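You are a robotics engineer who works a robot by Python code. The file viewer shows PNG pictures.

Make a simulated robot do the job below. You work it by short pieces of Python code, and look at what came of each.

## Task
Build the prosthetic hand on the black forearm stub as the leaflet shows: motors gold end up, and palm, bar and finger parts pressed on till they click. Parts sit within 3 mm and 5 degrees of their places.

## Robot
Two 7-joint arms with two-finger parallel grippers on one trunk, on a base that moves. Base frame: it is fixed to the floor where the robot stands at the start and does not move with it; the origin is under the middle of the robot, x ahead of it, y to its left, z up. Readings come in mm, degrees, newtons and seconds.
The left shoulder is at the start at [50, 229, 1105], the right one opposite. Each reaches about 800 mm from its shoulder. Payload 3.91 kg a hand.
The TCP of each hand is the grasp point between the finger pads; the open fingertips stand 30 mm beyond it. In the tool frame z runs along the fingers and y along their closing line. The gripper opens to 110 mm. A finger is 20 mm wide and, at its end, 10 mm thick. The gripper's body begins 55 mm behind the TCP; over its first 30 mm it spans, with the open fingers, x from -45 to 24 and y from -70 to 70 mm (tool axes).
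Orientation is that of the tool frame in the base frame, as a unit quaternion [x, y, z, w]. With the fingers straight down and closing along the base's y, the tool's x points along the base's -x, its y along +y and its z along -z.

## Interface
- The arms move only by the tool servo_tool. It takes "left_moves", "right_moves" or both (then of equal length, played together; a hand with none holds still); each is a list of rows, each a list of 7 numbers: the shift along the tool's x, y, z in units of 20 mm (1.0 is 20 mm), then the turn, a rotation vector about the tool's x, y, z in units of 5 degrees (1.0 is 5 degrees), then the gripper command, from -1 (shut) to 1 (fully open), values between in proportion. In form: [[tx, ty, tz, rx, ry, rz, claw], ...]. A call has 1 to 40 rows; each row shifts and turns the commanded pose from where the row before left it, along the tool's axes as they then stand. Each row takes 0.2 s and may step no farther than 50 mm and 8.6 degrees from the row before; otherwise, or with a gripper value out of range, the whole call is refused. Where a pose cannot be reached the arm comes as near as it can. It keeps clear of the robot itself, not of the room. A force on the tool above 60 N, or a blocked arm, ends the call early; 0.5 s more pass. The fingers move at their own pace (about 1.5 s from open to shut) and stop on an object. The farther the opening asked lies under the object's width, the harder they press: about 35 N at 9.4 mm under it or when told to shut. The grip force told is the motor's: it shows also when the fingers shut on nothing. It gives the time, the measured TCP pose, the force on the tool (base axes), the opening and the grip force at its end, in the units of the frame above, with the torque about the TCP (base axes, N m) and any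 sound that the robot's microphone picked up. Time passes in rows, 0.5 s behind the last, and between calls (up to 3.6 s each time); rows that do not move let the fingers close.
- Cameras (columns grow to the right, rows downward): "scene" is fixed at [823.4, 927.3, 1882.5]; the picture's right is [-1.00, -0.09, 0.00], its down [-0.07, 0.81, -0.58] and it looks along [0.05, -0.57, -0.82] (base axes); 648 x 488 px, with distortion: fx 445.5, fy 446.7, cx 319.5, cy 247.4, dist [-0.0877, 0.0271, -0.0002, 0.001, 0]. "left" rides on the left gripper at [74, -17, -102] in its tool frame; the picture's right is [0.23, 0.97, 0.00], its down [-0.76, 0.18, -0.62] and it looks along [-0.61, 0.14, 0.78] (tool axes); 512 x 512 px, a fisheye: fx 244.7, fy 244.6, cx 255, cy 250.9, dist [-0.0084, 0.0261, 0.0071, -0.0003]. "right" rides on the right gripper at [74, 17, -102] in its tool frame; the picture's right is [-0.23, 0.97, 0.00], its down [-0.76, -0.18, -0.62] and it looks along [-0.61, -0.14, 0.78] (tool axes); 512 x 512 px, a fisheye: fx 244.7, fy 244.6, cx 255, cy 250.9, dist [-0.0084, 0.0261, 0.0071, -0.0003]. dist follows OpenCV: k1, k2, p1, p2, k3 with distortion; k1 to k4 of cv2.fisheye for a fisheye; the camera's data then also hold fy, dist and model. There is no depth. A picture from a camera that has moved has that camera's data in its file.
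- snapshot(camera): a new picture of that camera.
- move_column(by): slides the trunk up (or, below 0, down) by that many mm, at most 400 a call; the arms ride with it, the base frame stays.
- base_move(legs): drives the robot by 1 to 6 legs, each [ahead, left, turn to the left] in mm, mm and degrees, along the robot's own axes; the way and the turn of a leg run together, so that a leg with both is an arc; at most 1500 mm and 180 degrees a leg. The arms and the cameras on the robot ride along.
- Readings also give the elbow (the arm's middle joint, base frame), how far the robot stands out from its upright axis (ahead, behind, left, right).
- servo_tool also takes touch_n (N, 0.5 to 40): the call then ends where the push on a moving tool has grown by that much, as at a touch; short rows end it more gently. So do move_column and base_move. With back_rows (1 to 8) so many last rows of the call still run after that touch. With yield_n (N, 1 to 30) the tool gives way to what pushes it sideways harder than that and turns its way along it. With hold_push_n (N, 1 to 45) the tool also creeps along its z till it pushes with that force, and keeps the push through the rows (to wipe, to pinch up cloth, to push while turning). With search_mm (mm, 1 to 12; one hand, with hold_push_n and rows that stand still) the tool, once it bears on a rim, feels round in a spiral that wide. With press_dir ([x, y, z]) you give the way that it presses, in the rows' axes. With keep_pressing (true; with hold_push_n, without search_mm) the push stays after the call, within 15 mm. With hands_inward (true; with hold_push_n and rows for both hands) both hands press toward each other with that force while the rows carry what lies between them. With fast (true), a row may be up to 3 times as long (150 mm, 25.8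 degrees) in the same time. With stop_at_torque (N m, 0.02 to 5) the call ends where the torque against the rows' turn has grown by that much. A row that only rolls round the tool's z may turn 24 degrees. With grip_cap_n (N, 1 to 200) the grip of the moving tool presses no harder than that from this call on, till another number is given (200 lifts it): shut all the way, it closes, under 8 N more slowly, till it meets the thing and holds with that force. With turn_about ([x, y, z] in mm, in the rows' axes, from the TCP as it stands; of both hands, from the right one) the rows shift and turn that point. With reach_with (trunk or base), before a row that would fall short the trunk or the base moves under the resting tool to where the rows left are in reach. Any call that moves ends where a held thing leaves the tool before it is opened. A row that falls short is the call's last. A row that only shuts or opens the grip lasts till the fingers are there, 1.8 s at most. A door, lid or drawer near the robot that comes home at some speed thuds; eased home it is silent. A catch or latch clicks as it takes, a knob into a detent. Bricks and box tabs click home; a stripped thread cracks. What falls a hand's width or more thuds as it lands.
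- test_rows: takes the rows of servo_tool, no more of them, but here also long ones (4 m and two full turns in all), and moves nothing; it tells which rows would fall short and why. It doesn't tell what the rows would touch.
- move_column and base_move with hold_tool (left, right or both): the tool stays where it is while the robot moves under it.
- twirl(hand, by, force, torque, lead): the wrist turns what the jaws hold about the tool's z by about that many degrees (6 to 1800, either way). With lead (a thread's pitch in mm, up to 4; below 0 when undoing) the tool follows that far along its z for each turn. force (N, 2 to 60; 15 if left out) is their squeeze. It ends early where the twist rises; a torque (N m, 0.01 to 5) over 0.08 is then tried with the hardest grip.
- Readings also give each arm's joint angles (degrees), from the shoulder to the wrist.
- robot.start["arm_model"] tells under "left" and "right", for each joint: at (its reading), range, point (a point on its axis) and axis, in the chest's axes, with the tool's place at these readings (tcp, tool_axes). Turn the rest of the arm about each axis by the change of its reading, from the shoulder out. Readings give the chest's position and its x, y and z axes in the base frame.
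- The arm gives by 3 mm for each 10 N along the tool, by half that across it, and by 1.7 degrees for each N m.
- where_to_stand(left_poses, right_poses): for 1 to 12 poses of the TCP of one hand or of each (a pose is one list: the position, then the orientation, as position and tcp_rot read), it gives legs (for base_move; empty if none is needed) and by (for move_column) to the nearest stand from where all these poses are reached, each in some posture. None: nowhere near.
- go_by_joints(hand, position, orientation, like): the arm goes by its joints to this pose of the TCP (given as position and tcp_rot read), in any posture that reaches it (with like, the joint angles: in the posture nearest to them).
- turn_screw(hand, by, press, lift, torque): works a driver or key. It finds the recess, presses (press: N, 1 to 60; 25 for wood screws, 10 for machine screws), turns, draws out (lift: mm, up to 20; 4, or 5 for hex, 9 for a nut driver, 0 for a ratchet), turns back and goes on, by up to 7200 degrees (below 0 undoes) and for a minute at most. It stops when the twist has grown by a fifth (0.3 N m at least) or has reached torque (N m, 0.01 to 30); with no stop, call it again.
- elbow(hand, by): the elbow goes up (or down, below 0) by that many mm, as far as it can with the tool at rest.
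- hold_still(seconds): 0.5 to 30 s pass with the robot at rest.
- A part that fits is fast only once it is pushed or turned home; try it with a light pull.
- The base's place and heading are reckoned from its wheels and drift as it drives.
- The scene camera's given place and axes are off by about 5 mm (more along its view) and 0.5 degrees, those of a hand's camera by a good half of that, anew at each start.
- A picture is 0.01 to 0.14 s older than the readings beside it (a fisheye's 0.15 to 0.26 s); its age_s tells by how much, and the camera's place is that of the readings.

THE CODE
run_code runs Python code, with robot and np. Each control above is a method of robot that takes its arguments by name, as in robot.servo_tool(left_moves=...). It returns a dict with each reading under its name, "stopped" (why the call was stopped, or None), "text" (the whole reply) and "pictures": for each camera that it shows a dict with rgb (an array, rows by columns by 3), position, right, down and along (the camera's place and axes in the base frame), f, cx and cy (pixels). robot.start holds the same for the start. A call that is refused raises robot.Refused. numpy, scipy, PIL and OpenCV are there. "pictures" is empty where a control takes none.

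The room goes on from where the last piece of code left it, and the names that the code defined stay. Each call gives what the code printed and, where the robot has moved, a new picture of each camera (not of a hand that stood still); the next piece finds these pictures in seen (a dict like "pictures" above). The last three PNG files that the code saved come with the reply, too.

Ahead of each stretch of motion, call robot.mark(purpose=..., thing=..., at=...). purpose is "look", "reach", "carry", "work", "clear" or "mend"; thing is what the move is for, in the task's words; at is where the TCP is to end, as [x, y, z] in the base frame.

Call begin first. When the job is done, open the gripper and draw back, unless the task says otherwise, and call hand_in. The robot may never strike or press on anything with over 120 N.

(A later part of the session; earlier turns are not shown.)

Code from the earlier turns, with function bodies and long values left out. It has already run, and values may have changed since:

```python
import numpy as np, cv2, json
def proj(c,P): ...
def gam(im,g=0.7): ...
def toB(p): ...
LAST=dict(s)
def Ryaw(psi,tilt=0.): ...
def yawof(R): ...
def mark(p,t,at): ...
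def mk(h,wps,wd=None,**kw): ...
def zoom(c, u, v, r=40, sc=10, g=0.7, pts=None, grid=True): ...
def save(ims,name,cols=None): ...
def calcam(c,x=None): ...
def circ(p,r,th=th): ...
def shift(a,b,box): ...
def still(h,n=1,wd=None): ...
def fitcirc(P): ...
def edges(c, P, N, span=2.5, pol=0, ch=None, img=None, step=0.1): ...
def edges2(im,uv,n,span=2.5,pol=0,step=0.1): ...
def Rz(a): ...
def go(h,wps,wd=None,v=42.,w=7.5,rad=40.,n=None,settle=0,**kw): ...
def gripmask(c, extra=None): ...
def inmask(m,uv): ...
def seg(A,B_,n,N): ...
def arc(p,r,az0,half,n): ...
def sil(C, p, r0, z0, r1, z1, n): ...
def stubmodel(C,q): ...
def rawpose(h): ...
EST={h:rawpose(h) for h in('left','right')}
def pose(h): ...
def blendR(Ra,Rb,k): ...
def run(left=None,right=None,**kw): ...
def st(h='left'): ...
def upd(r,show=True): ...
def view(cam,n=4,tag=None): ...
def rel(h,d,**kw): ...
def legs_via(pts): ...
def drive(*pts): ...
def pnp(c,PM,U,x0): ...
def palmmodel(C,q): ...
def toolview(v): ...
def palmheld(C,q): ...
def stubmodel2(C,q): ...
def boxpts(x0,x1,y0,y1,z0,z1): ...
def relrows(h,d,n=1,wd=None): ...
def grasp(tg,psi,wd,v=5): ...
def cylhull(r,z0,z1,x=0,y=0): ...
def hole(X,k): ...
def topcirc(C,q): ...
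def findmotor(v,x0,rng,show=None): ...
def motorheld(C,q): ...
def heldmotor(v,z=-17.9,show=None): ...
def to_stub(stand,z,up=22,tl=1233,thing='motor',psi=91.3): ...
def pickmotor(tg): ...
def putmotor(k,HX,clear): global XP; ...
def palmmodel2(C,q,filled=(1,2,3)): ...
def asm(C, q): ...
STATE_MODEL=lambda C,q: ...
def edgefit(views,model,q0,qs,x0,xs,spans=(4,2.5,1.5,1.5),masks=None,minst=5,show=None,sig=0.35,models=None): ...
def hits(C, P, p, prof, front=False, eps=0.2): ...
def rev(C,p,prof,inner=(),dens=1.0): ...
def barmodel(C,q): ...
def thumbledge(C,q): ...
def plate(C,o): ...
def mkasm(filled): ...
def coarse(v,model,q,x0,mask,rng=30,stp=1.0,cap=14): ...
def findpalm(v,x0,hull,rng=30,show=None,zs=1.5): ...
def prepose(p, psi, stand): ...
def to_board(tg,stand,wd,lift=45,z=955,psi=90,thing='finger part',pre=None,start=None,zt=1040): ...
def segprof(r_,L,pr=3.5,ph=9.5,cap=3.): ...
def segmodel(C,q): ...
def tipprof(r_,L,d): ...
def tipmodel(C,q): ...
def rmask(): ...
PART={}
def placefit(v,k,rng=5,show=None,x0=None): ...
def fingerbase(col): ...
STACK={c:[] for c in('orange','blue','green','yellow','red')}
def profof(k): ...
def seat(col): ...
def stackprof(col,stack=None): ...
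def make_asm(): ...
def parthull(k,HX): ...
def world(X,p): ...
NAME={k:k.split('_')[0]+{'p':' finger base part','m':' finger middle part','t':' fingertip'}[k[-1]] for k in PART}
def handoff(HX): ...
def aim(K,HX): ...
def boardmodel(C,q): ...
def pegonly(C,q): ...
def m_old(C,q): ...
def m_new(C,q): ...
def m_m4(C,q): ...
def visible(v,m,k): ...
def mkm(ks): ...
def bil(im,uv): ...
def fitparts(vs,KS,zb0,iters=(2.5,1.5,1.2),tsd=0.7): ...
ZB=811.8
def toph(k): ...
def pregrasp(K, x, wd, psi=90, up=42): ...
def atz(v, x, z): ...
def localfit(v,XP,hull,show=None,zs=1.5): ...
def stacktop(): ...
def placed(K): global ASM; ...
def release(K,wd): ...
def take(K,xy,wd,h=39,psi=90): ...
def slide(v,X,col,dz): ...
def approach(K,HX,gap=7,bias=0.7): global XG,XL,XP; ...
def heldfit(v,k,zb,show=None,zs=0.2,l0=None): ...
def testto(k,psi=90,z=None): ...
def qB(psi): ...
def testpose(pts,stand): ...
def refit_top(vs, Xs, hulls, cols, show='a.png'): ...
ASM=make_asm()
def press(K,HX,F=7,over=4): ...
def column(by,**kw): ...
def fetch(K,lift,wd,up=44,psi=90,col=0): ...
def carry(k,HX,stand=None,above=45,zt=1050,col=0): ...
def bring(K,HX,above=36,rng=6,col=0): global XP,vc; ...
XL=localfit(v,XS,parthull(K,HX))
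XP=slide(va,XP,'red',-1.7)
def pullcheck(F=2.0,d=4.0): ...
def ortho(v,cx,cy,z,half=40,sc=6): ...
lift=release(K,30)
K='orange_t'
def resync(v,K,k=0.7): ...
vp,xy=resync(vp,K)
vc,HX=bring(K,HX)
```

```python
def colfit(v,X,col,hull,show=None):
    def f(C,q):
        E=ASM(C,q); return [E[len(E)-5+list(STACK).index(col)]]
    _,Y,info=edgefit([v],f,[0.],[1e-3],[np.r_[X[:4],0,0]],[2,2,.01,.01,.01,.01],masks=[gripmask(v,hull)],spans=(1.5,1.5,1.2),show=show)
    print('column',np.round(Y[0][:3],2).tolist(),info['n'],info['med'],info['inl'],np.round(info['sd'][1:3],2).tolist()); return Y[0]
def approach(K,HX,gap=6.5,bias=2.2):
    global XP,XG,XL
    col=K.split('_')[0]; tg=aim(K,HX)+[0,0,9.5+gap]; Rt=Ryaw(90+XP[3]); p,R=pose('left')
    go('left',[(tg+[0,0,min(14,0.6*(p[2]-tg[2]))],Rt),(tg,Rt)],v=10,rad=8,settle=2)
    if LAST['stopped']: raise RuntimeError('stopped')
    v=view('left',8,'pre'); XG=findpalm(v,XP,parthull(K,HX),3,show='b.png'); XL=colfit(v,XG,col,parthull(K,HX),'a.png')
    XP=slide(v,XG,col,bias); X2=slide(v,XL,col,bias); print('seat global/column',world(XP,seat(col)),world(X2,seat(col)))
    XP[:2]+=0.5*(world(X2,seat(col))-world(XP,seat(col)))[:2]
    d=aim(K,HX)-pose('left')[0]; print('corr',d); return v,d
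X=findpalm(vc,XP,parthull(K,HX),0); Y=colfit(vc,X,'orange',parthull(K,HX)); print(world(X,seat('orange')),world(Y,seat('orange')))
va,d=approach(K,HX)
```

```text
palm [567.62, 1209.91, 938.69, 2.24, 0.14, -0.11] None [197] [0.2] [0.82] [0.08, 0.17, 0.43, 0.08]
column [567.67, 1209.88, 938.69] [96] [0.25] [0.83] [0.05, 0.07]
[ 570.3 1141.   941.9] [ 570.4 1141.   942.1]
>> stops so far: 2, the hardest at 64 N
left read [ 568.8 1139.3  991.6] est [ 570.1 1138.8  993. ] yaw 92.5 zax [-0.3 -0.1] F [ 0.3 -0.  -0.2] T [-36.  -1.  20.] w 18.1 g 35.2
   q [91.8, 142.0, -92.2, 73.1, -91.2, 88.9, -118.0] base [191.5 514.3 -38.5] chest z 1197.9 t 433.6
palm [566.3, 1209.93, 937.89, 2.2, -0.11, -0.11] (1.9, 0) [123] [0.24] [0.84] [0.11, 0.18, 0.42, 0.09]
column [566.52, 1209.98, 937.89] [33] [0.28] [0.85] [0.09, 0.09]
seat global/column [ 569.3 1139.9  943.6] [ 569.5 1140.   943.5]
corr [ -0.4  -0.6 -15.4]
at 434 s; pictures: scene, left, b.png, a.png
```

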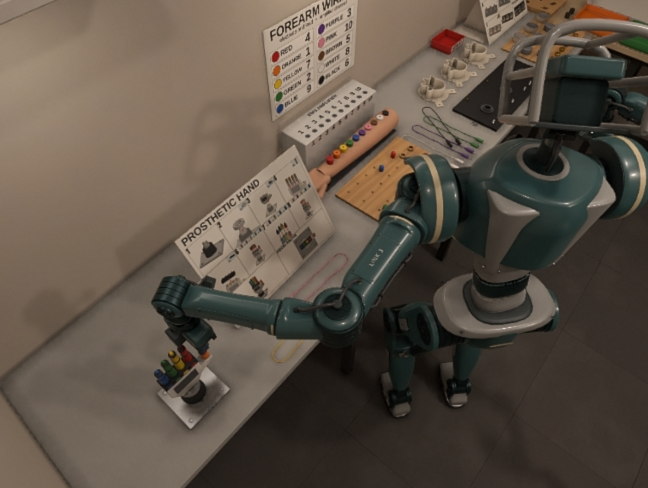

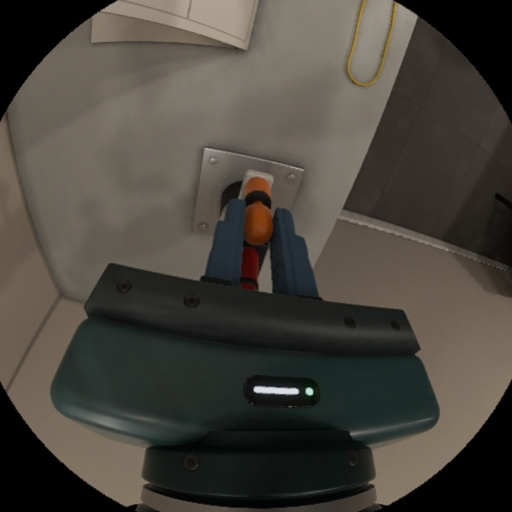

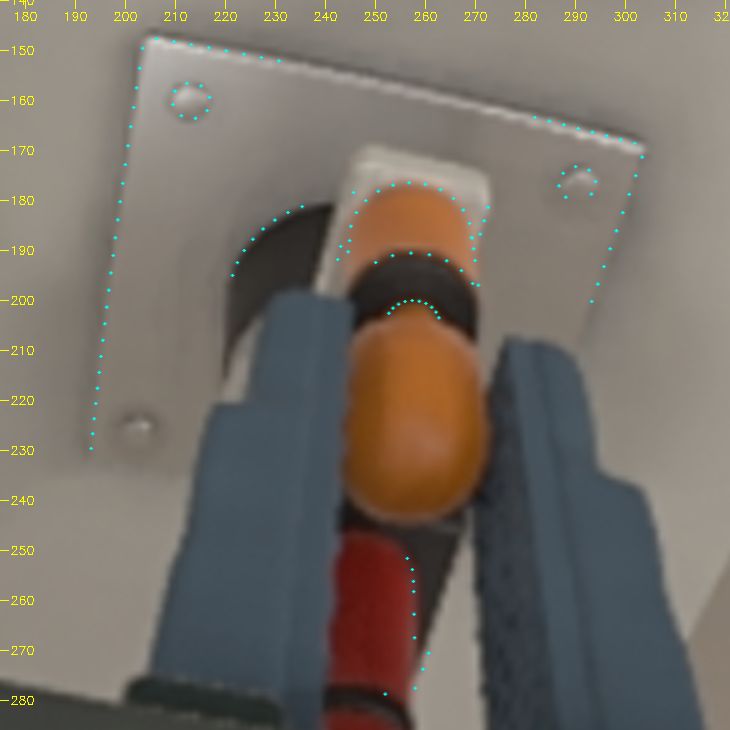

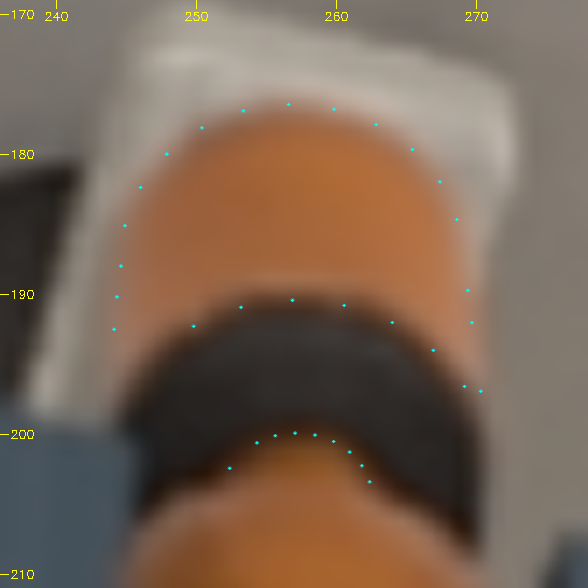

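```python
ok=press(K,HX,over=5); print('snap',ok)
if ok: held=pullcheck()
```

```text
>> stops so far: 2, the hardest at 64 N | stopped in row 8 (left hand): the force on the tool changed by as much as was asked; the commanded pose now lies on the row's line, as far along as the tool got
left read [ 569.  1137.7  979.7] est [ 569.  1137.7  979.7] yaw 92.6 zax [-0.   0.3] F [-1.1  1.9 -1.1] T [27. 31. 10.] w 18.1 g 35.1
   q [92.7, 142.2, -94.0, 73.3, -91.6, 87.1, -117.9] base [191.5 514.3 -38.5] chest z 1197.8 t 435.6
height over seat 2.1
snap False
at 436 s; pictures: scene, left
```

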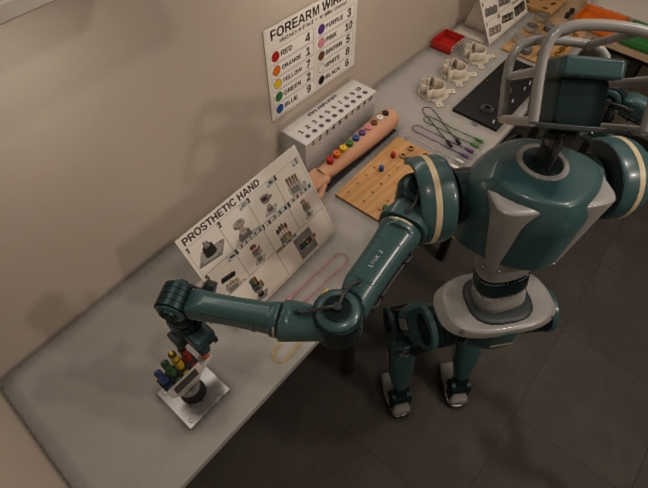

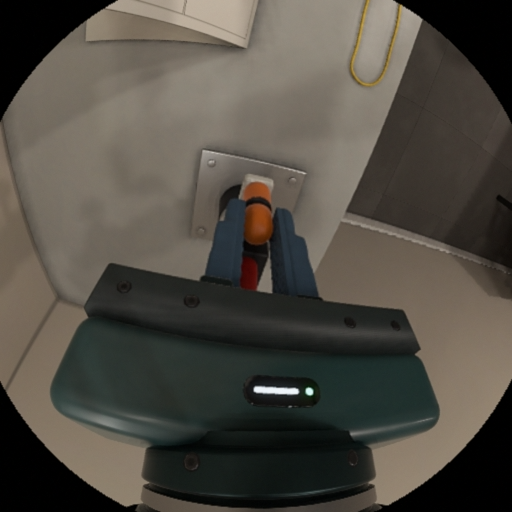

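```python
v=view('left',10,'stop'); XS=findpalm(v,XP,parthull(K,HX),0); H2=heldfit(v,K,HX[2],l0=HX[1])
print('seat - part bottom',world(XS,seat('orange'))-Rz(XS[3])@handoff(HX)-v['tcp'])
b,pr,_=stackprof('red'); print('body underside over red peg top',v['tcp'][2]+55-(XS[2]+b[2]+pr[-1][0]))
sc_=view('scene',8)
save([zoom(v,260,200,36,12,g=0.6),zoom(sc_,195,345,36,12,g=0.6)],'a.png')
```

```text
palm [566.28, 1208.37, 936.23, 1.93, 0.23, 0.18] None [110] [0.3] [0.9] [0.11, 0.19, 0.39, 0.09]
held [-0.0, 1.37, -33.97, 0.0, 0.01, -0.03] L 23.88 [12] [0.08] [0.92] [0.11, 0.15, 0.2, 0.0, 0.5, 0.29]
seat - part bottom [-0.1  0.  -6.4]
body underside over red peg top 13.899823313740171
at 436 s; pictures: a.png
```

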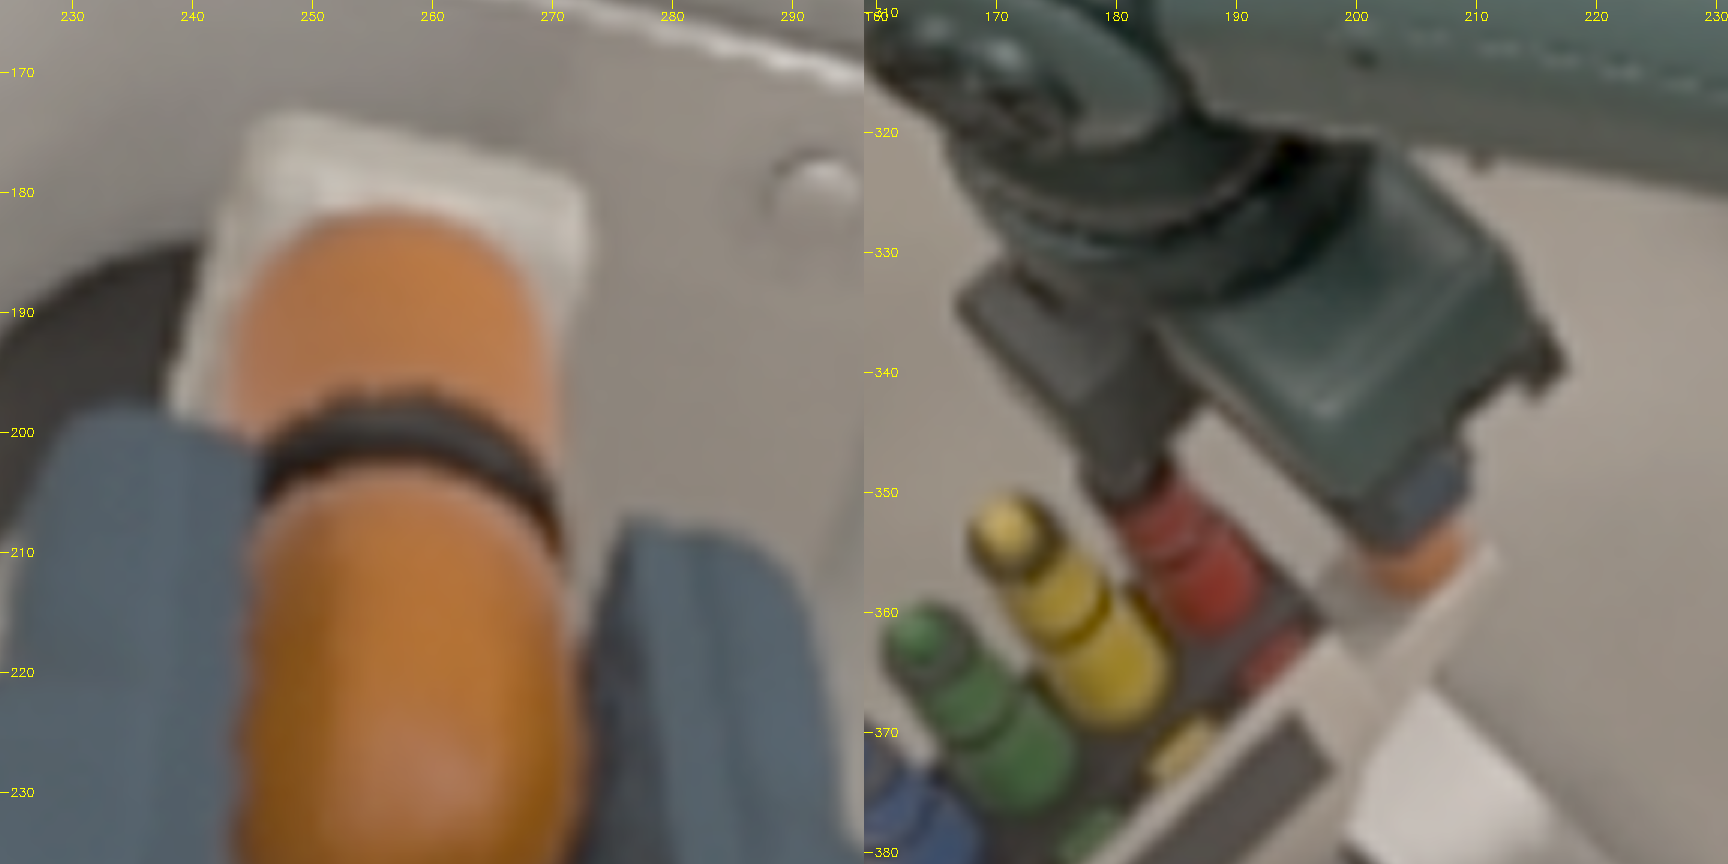

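```python
def presson(K,rest=5.0,F=9,over=4):
    p,R=pose('left'); F0=toB(LAST['left_contact_force']); dxy=np.clip(0.2*F0[:2],-0.5,0.5); tg=p+np.r_[dxy,-rest]; mark('work',NAME[K],tg)
    r=go('left',[([tg[0],tg[1],p[2]-1],None),(tg-[0,0,over],None)],v=2.5,rad=0.5,touch_n=F); print('dz',round(rawpose('left')[0][2]-p[2],1))
    return 'snap' in r['text']
ok=presson(K); print('snap',ok)
if ok: held=pullcheck()
```

```text
>> stops so far: 2, the hardest at 64 N | stopped in row 5 (left hand): the force on the tool changed by as much as was asked; the commanded pose now lies on the row's line, as far along as the tool got
left read [ 569.  1139.2  978.6] est [ 569.  1139.2  978.6] yaw 92.6 zax [-0.   0.3] F [-1.9  2.6  1.9] T [51. 49.  0.] w 18.1 g 35.0
   q [92.6, 142.2, -94.3, 73.3, -91.4, 86.8, -117.9] base [191.5 514.3 -38.5] chest z 1197.8 t 437.1
dz -1.1
snap False
at 437 s; pictures: scene
```

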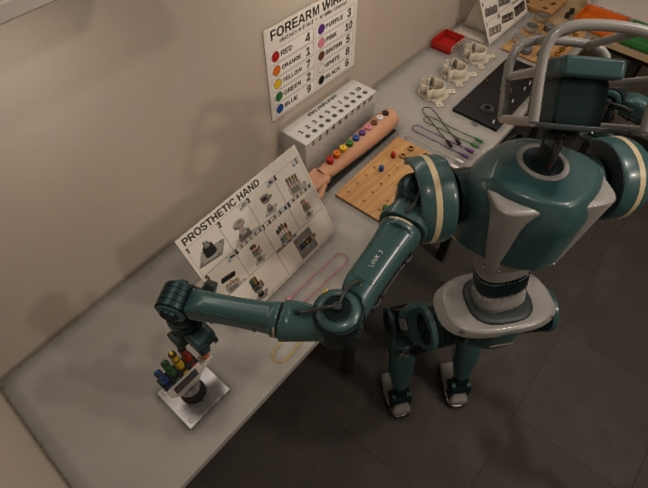

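```python
v2=view('left',10,'stop'); XS=findpalm(v2,XP,parthull(K,HX),0)
print('seat - part bottom',world(XS,seat('orange'))-Rz(XS[3])@handoff(HX)-v2['tcp'])
sc_=view('scene',10); p,R=pose('left')
pts=[]
for c_ in STACK:
    b,pr,_=stackprof(c_); pts.append(world(XP,[b[0],b[1],b[2]+pr[-1][0]]))
pts=np.array(pts); uv=proj(sc_,pts); print(np.round(uv,1).tolist())
G=np.array([[-45,y,z] for y in(-15,0,15) for z in(-55,-85)]+[[x,y,-55] for x in(-24,24) for y in(-70,70)]+[[x,-19,30] for x in(-10,10)]+[[x,19,30] for x in(-10,10)])@R.T+p
print(np.round(proj(sc_,G),1).tolist())
save([zoom(v2,260,215,36,12,g=0.6),zoom(vc,260,215,36,12,g=0.6),zoom(sc_,190,345,36,12,g=0.6,pts=np.r_[uv,proj(sc_,G)]),zoom(sc_,190,345,36,12,g=0.5)],'a.png',2)
```

```text
palm [566.24, 1209.68, 936.24, 2.03, 0.02, 0.21] None [108] [0.28] [0.89] [0.11, 0.18, 0.39, 0.09]
seat - part bottom [-0.1 -0.1 -5. ]
[[195.4, 359.2], [151.1, 385.6], [157.5, 375.3], [165.0, 366.0], [174.2, 359.2]]
[[165.3, 356.3], [160.9, 350.6], [170.2, 360.8], [165.9, 355.2], [175.2, 365.3], [171.0, 359.8], [155.6, 333.1], [201.8, 374.3], [172.8, 316.8], [219.0, 356.2], [187.1, 358.0], [193.6, 351.3], [198.9, 368.4], [205.5, 361.6]]
at 437 s; pictures: a.png
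```

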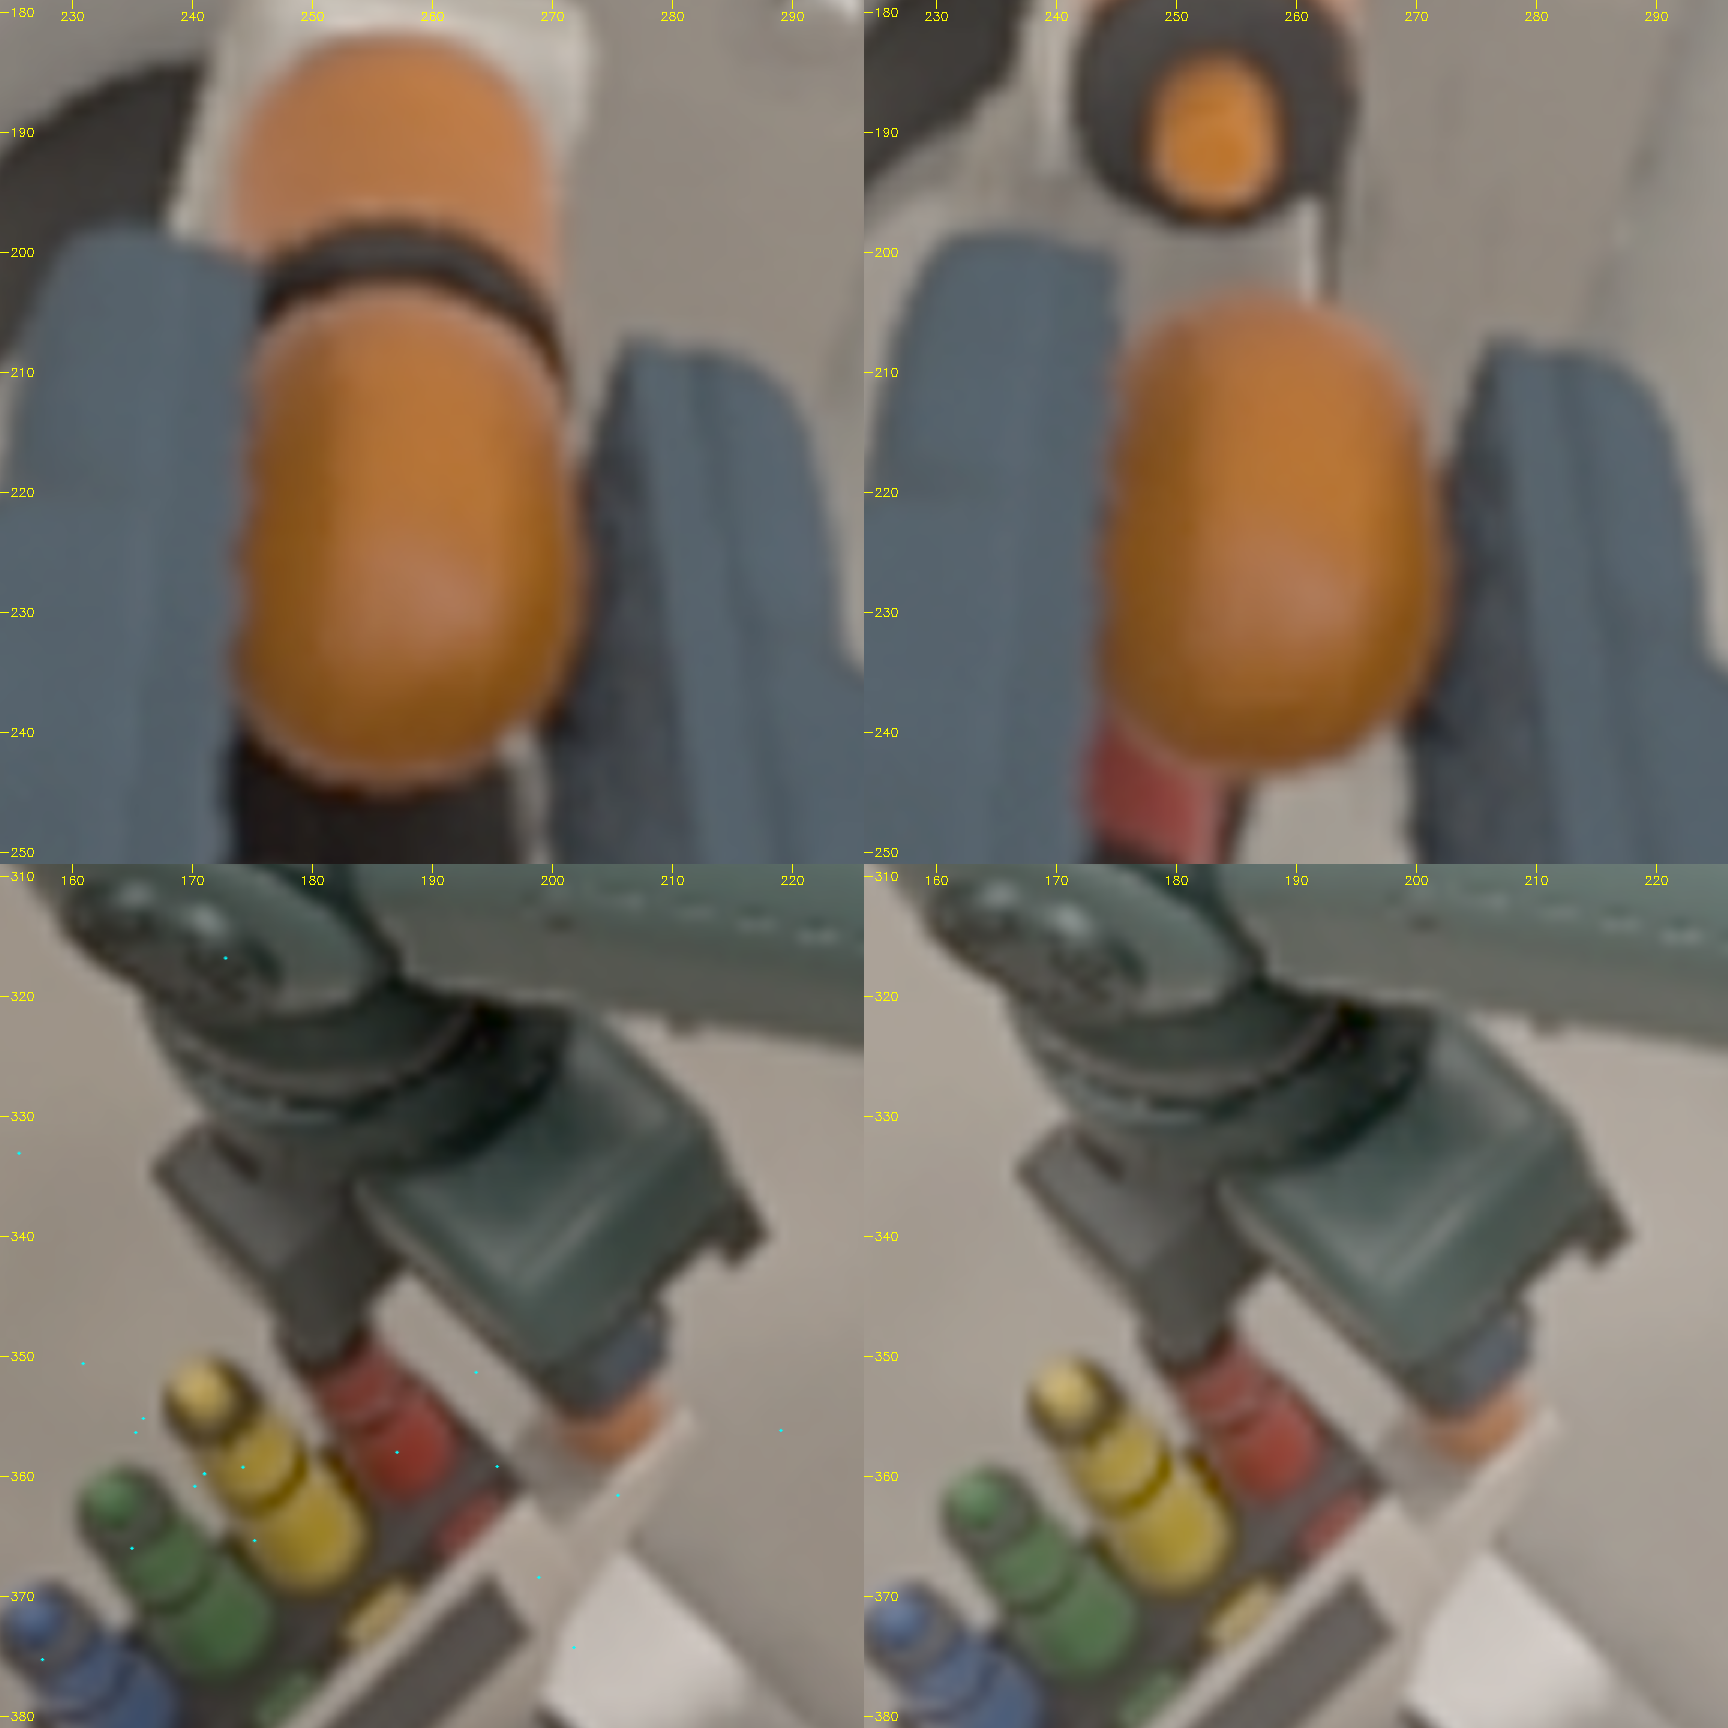

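```python
z0=rawpose('left')[0][2]; mark('work',NAME[K],pose('left')[0]-[0,0,3])
r=run(still('left',5),hold_push_n=14); st(); print('dz',rawpose('left')[0][2]-z0); print(r['text'][-400:])
```

```text
>> heard: snap | stops so far: 2, the hardest at 64 N
left read [ 569.3 1138.9  976.3] est [ 569.3 1138.9  976.3] yaw 92.6 zax [0.3 0.5] F [-0.9  2.5 12.7] T [100.  84. -10.] w 18.1 g 34.7
   q [93.0, 142.2, -95.1, 73.2, -91.6, 86.0, -117.9] base [191.5 514.3 -38.5] chest z 1198.3 t 438.3
dz -2.300000000000068
_elbow: [-41.9, 93.7, 1201.9]
left joints allow a turn about the tool's z of: [50.0, -290.0]
trunk travel left (down, up): [-418.0, 85.0]
robot x, y, heading: [454.6, 307.5, -74.0]
stands out: [348.0, 295.0, 776.0, 603.0]
chest position: [455.7, 306.1, 1198.3]
chest axes: [[0.2789, -0.9603, 0.0001], [0.9603, 0.2789, 0.0014], [-0.0014, -0.0003, 1.0]]
heard: snap
stops so far: 2, the hardest at 64 N
at 438 s; pictures: scene, left
```

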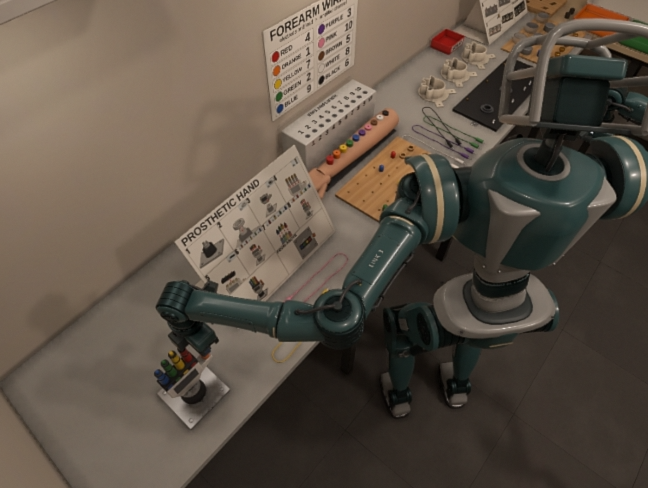

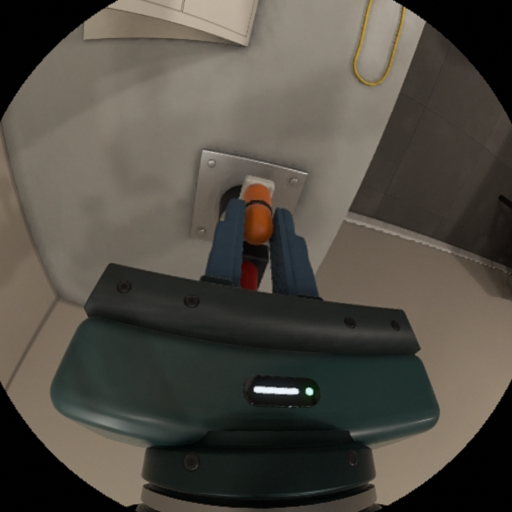

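```python
def pull_after_push(target=-2.5):
    upd(robot.hold_still(seconds=0.5)); F0=toB(LAST['left_contact_force']); z0=rawpose('left')[0][2]; print('F now',F0)
    d=float((F0[2]-target)*0.36+0.3); n=int(np.ceil(d/0.6))
    r=run(relrows('left',[0,0,d],n),touch_n=float(F0[2]-target+1.5)); F1=toB(LAST['left_contact_force'])
    print('lift',round(d,1),'F after',F1,'dz',round(rawpose('left')[0][2]-z0,1),'stopped',r['stopped'] is not None,'pop' in r['text']); return F1
F1=pull_after_push()
v=view('left',8,'seated'); save([zoom(v,260,215,36,12,g=0.6)],'c.png')
```

```text
>> stops so far: 2, the hardest at 64 N
F now [-1.1  2.8 14.1]
>> stops so far: 2, the hardest at 64 N
lift 6.3 F after [-1.8  1.7 -1.9] dz 0.1 stopped False False
at 441 s; pictures: scene, c.png
```

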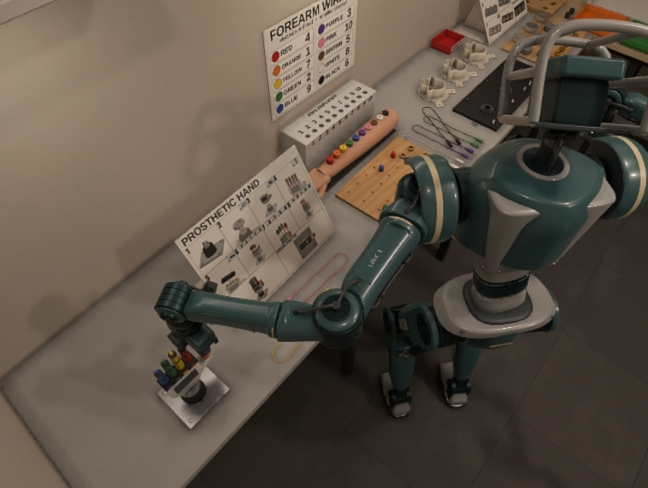

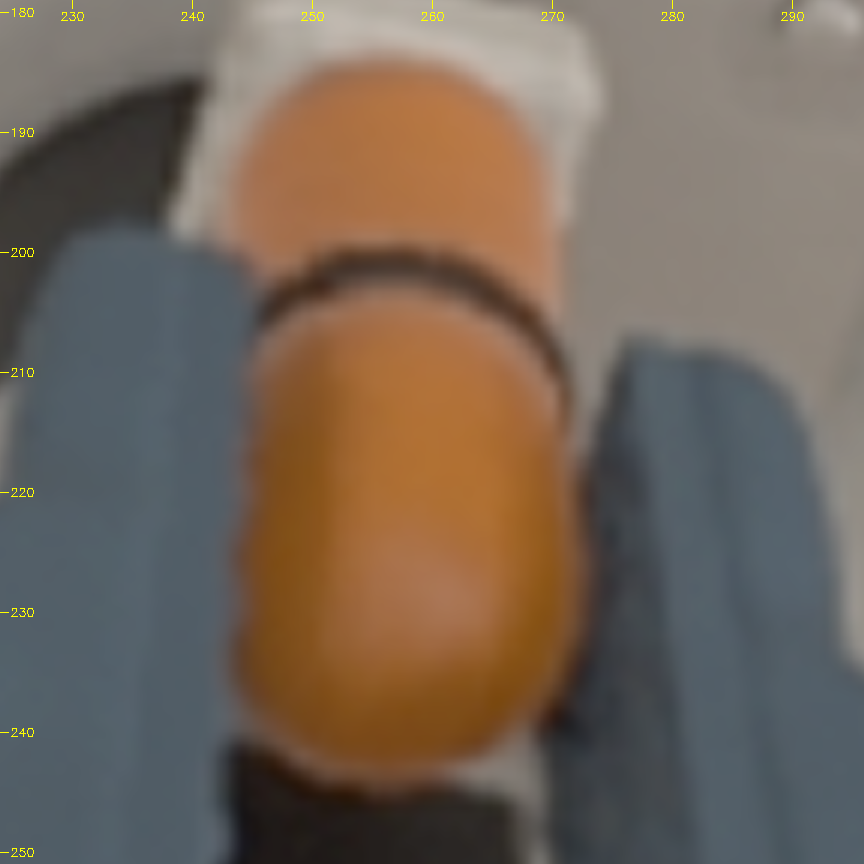

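```python
def release(K,wd,lift=None):
    p,R=pose('left'); p=rawpose('left')[0]; lift=lift or max(stacktop()+8+30-p[2],25); mark('clear',NAME[K],p+[0,0,lift])
    run(still('left',1,wd)); pop='pop' in LAST['text']
    if LAST['left_width']<wd-3: run(still('left',1,wd))
    pe,Re=pose('left'); pr,Rr=rawpose('left'); EST['left']=(pr if np.linalg.norm(pr-pe)>2.5 else (pr+pe)/2,Re)
    print('open',LAST['left_width'],'lift',round(lift,1),'pop',pop); return lift
placed(K); lift=release(K,30,34); K='blue_t'
vp,xy=fetch(K,lift,27,psi=55)
vp,xy=resync(vp,K,0.5)
def ortho(v,cx,cy,z,psi=90,half=40,sc=6,wd=27):
    c=calcam(v); g=np.arange(-half,half,1/sc); L_,A_=np.meshgrid(cy+g,cx-g,indexing='ij')
    uv=proj(c,np.stack([A_,L_,np.full_like(A_,z)],-1)); im=np.clip(bil(gam(c['rgb'],0.8),uv),0,255).astype(np.uint8)
    for sg in(-1,1):
        Q=np.array([[sg*7.5,-10,0],[sg*(wd/2+10),-10,0],[sg*(wd/2+10),10,0],[sg*7.5,10,0]])@Rz(psi-90).T
        cv2.polylines(im,[np.stack([(half-Q[:,0])*sc,(half+Q[:,1])*sc],1).astype(np.int32)],True,(0,255,255),1)
    return im
save([ortho(vp,xy[0],xy[1],ZB+3,55)],'b.png')
```

```text
>> stops so far: 2, the hardest at 64 N
open 30.6 lift 34 pop False
rows 29
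>> stops so far: 2, the hardest at 64 N
left read [695.7 312.  880.8] est [695.7 313.  879.4] yaw 54.8 zax [0.2 0. ] F [-0.5 -0.6  0.4] T [8. 6. 0.] w 27.3 g 0.0
   q [72.9, 30.4, -86.7, 80.7, -103.8, 82.3, -35.9] base [191.5 514.3 -38.5] chest z 1196.7 t 447.7
blue_t [696.49, 314.76, 809.91] (12.5, 6.1) [46] [0.09] [1.0]
part [696.1 313.7] off [0.4 0.7]
blue_t [696.59, 314.47, 810.14] (12.5, 5.8) [46] [0.11] [1.0]
part [696.3 313.7] off [0.6 1.1]
at 448 s; pictures: scene, left, a.png, b.png
```

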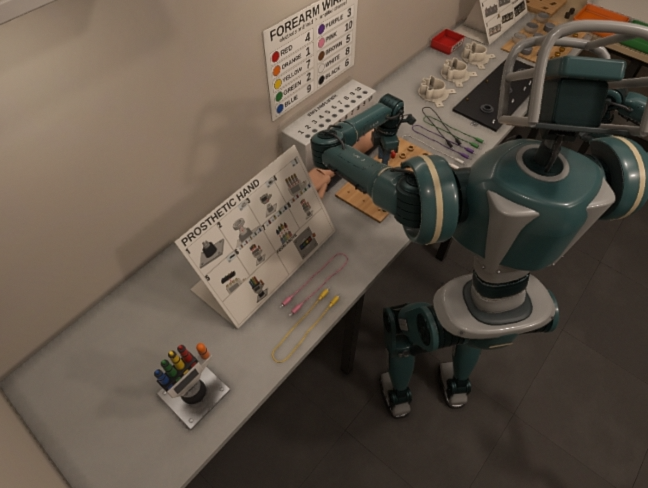

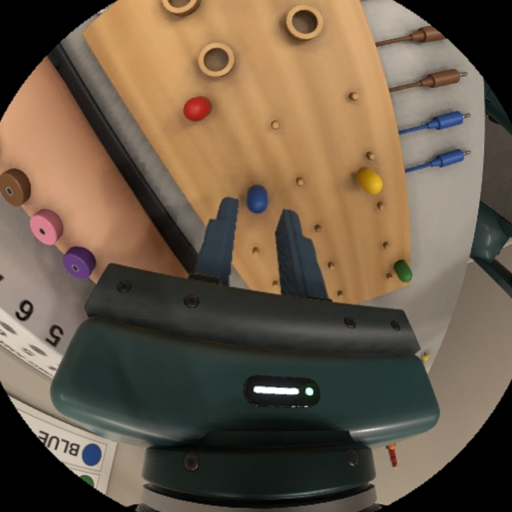

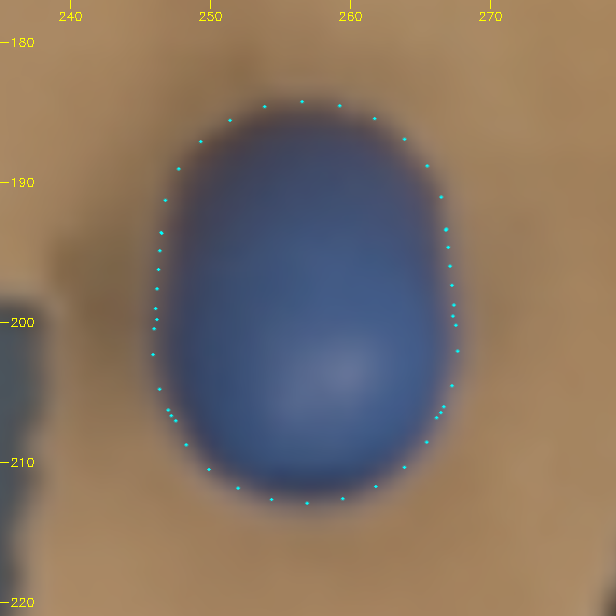

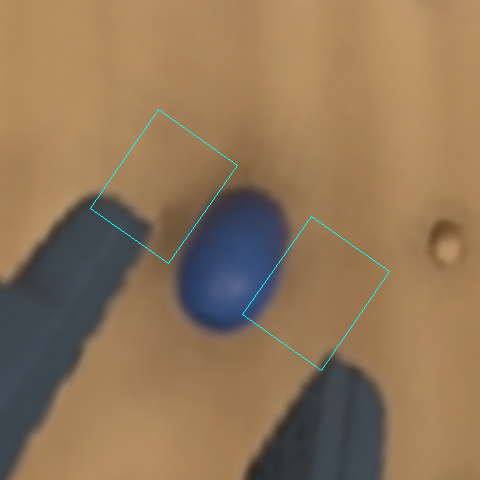

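```python
vg,HX=take(K,xy,27,h=34.5,psi=55)
```

```text
>> stops so far: 2, the hardest at 64 N
left read [697.1 313.6 848.3] est [696.6 313.6 847. ] yaw 55.0 zax [0.2 0. ] F [0.1 0.4 0.6] T [-24. -17. -10.] w 27.3 g 0.0
   q [70.0, 29.4, -87.9, 77.9, -105.7, 78.9, -36.9] base [191.5 514.3 -38.5] chest z 1196.6 t 449.8
>> stops so far: 2, the hardest at 64 N
left read [697.  313.5 848.2] est [696.6 313.6 847.1] yaw 55.0 zax [0.2 0. ] F [0.5 0.6 0. ] T [-6.  8. 10.] w 15.0 g 35.0
   q [70.0, 29.4, -87.9, 77.9, -105.7, 78.8, -36.9] base [191.5 514.3 -38.5] chest z 1196.6 t 450.6
zb -35.86
held [-0.2, -0.94, -35.86, 0.0, -0.05, -0.1] L 22.94 [27] [0.17] [0.89] [0.1, 0.16, 0.2, 0.0, 0.45, 0.27]
at 451 s; pictures: scene, left, a.png
```

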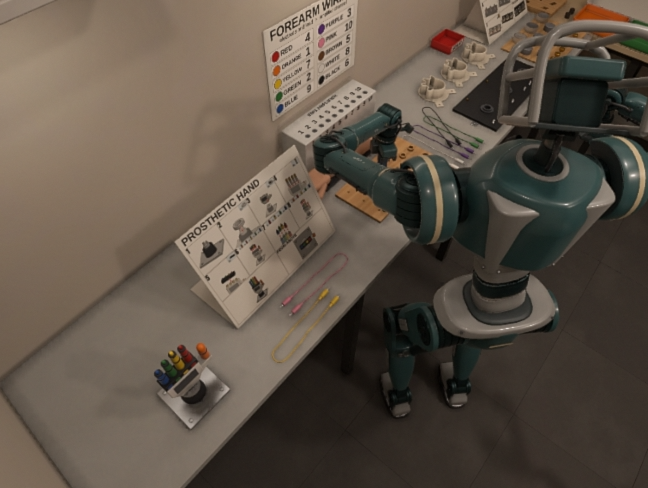

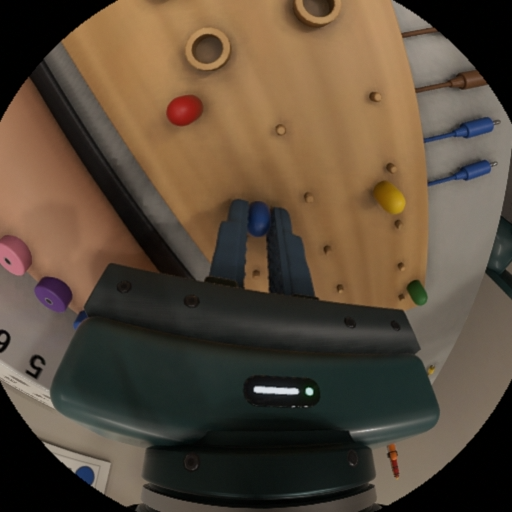

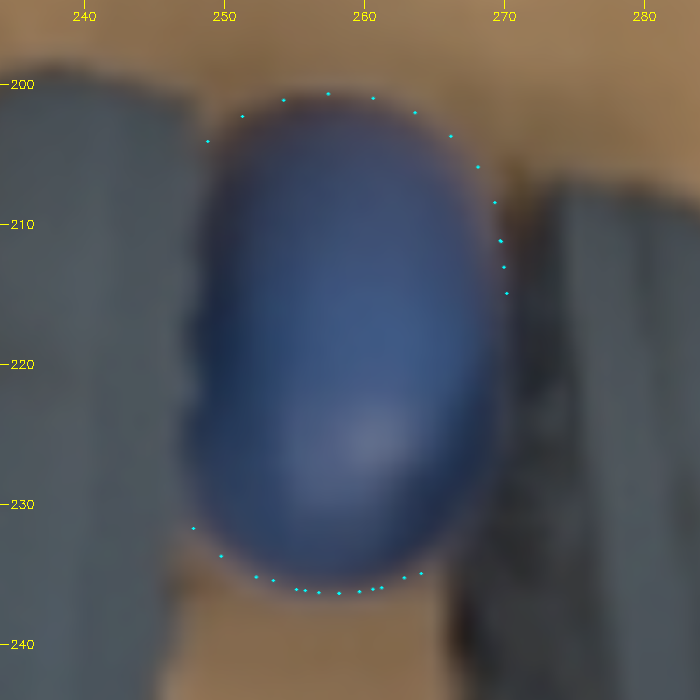

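```python
def carry(k,HX,stand=None,above=45,zt=1050,col=0):
    c_=k.split('_')[0]; tg=world(XP*[1,1,1,1,0,0],seat(c_)); zend=tg[2]+9.5+above-HX[2]
    psi=90+XP[3]; end=np.r_[(tg-Rz(XP[3])@handoff(HX))[:2],zend]; zt=max(zt,zend+6)
    if c_=='blue': end[1]-=6
    mark('carry',NAME[k],tg-[0,0,HX[2]])
    p,R=pose('left')
    r1=mk('left',[(p+[0,0,24],None)],v=12); s0=(p+[0,0,24],R); wps=[(p+[0,0,80],None)]
    wps+=[([min(p[0],665),min(p[1]+230,620),max(1015,zt-50)],Ryaw((yawof(R)+psi)/2)),([660,790,zt],Ryaw(psi)),([end[0]+35,end[1]-150,zt],Ryaw(psi)),(end,Ryaw(psi))]
    rows=r1+mk('left',wps,rad=100,start=s0)+still('left',2)
    t=robot.test_rows(left_moves=rows)['text']
    if 'short' in t: raise RuntimeError(t)
    run(rows); st()
    return view('left',6,'stub')
vc,HX=bring(K,HX,above=34)
print(aim(K,HX)-pose('left')[0])
```

```text
>> stops so far: 2, the hardest at 64 N
left read [ 563.3 1237.2 1081.1] est [ 565.4 1236.9 1082.4] yaw 92.1 zax [0. 0.] F [-0.2  0.3 -0.7] T [ -2. -14. -20.] w 15.0 g 35.4
   q [77.1, 120.9, -76.0, 20.1, -90.5, 97.2, -149.6] base [191.5 514.3 -38.5] chest z 1197.4 t 457.3
palm [568.39, 1210.14, 939.42, 2.67, -0.13, 0.03] (9.6, 6.1) [647] [0.29] [0.82] [0.03, 0.04, 0.17, 0.04]
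held [0.04, -0.87, -35.84, 0.0, -0.09, -0.08] L 23.14 [24] [0.09] [0.92] [0.1, 0.17, 0.2, 0.0, 0.44, 0.26]
[  2.7   6.4 -41.5]
at 457 s; pictures: scene, left, b.png
```

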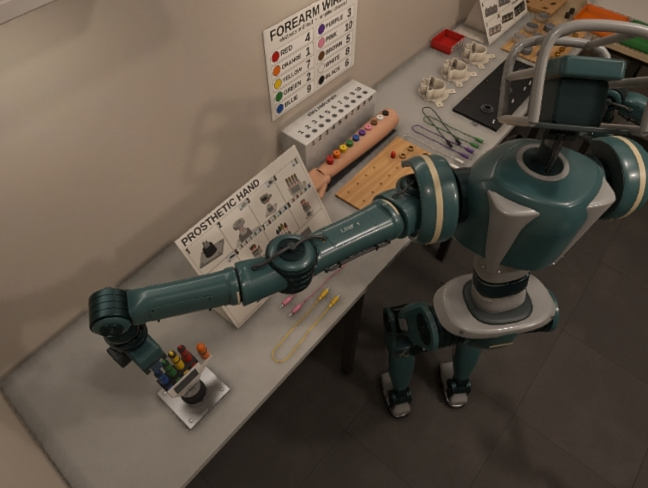

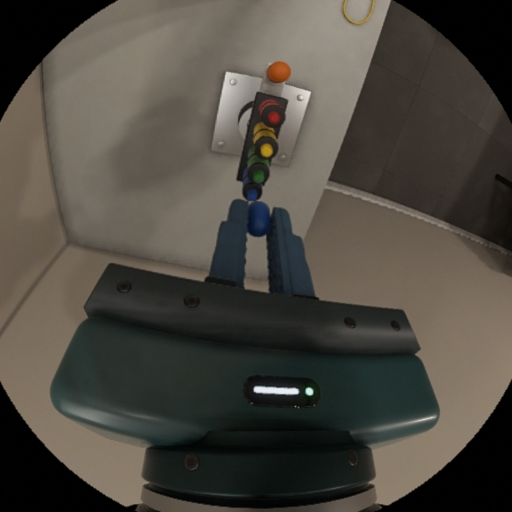

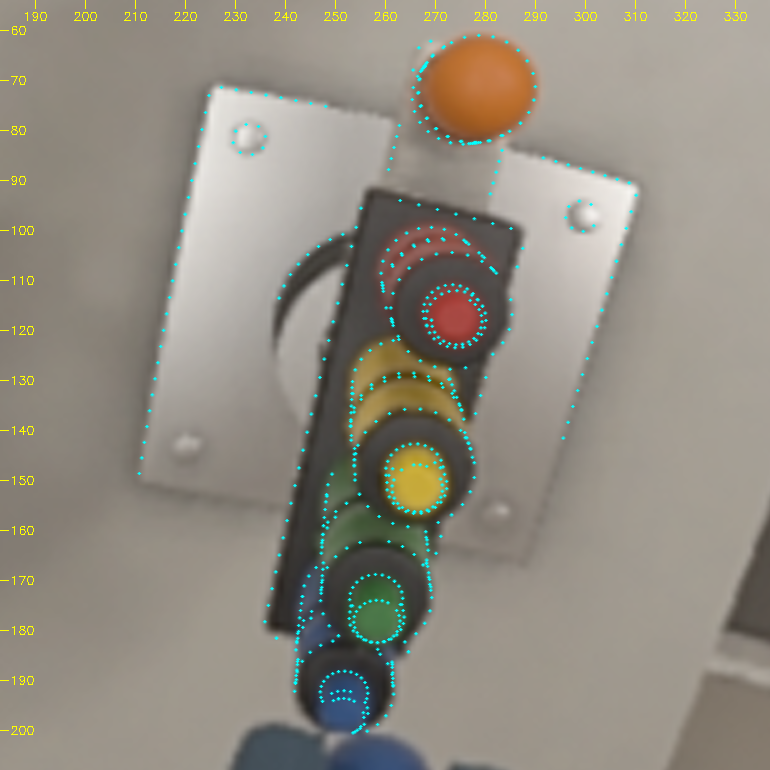

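```python
X=findpalm(vc,XP,parthull(K,HX),0); Y=colfit(vc,X,'blue',parthull(K,HX)); print(world(X,seat('blue')),world(Y,seat('blue')))
va,d=approach(K,HX,gap=7)
```

```text
palm [568.38, 1210.14, 939.42, 2.67, -0.13, 0.04] None [644] [0.29] [0.83] [0.03, 0.04, 0.17, 0.04]
column [568.4, 1210.11, 939.42] [81] [0.21] [0.85] [0.05, 0.09]
[ 567.9 1243.2 1003. ] [ 567.8 1243.1 1003.1]
>> stops so far: 2, the hardest at 64 N
left read [ 568.  1241.6 1055.8] est [ 568.1 1242.7 1056.8] yaw 93.0 zax [-0.  -0.1] F [-0.2 -0.  -0.1] T [-37.  35.  20.] w 15.0 g 35.4
   q [88.3, 112.3, -28.2, 9.5, -149.9, 98.9, -156.2] base [191.5 514.3 -38.5] chest z 1194.7 t 460.1
palm [565.86, 1211.64, 939.57, 2.25, -0.04, -0.04] (9.2, 4.3) [591] [0.32] [0.79] [0.03, 0.03, 0.14, 0.04]
column [565.82, 1211.6, 939.57] [32] [0.34] [0.84] [0.07, 0.13]
seat global/column [ 565.9 1243.5 1005.4] [ 565.9 1243.4 1005.4]
corr [ -2.2   1.7 -15.5]
at 460 s; pictures: scene, left, b.png, a.png
```

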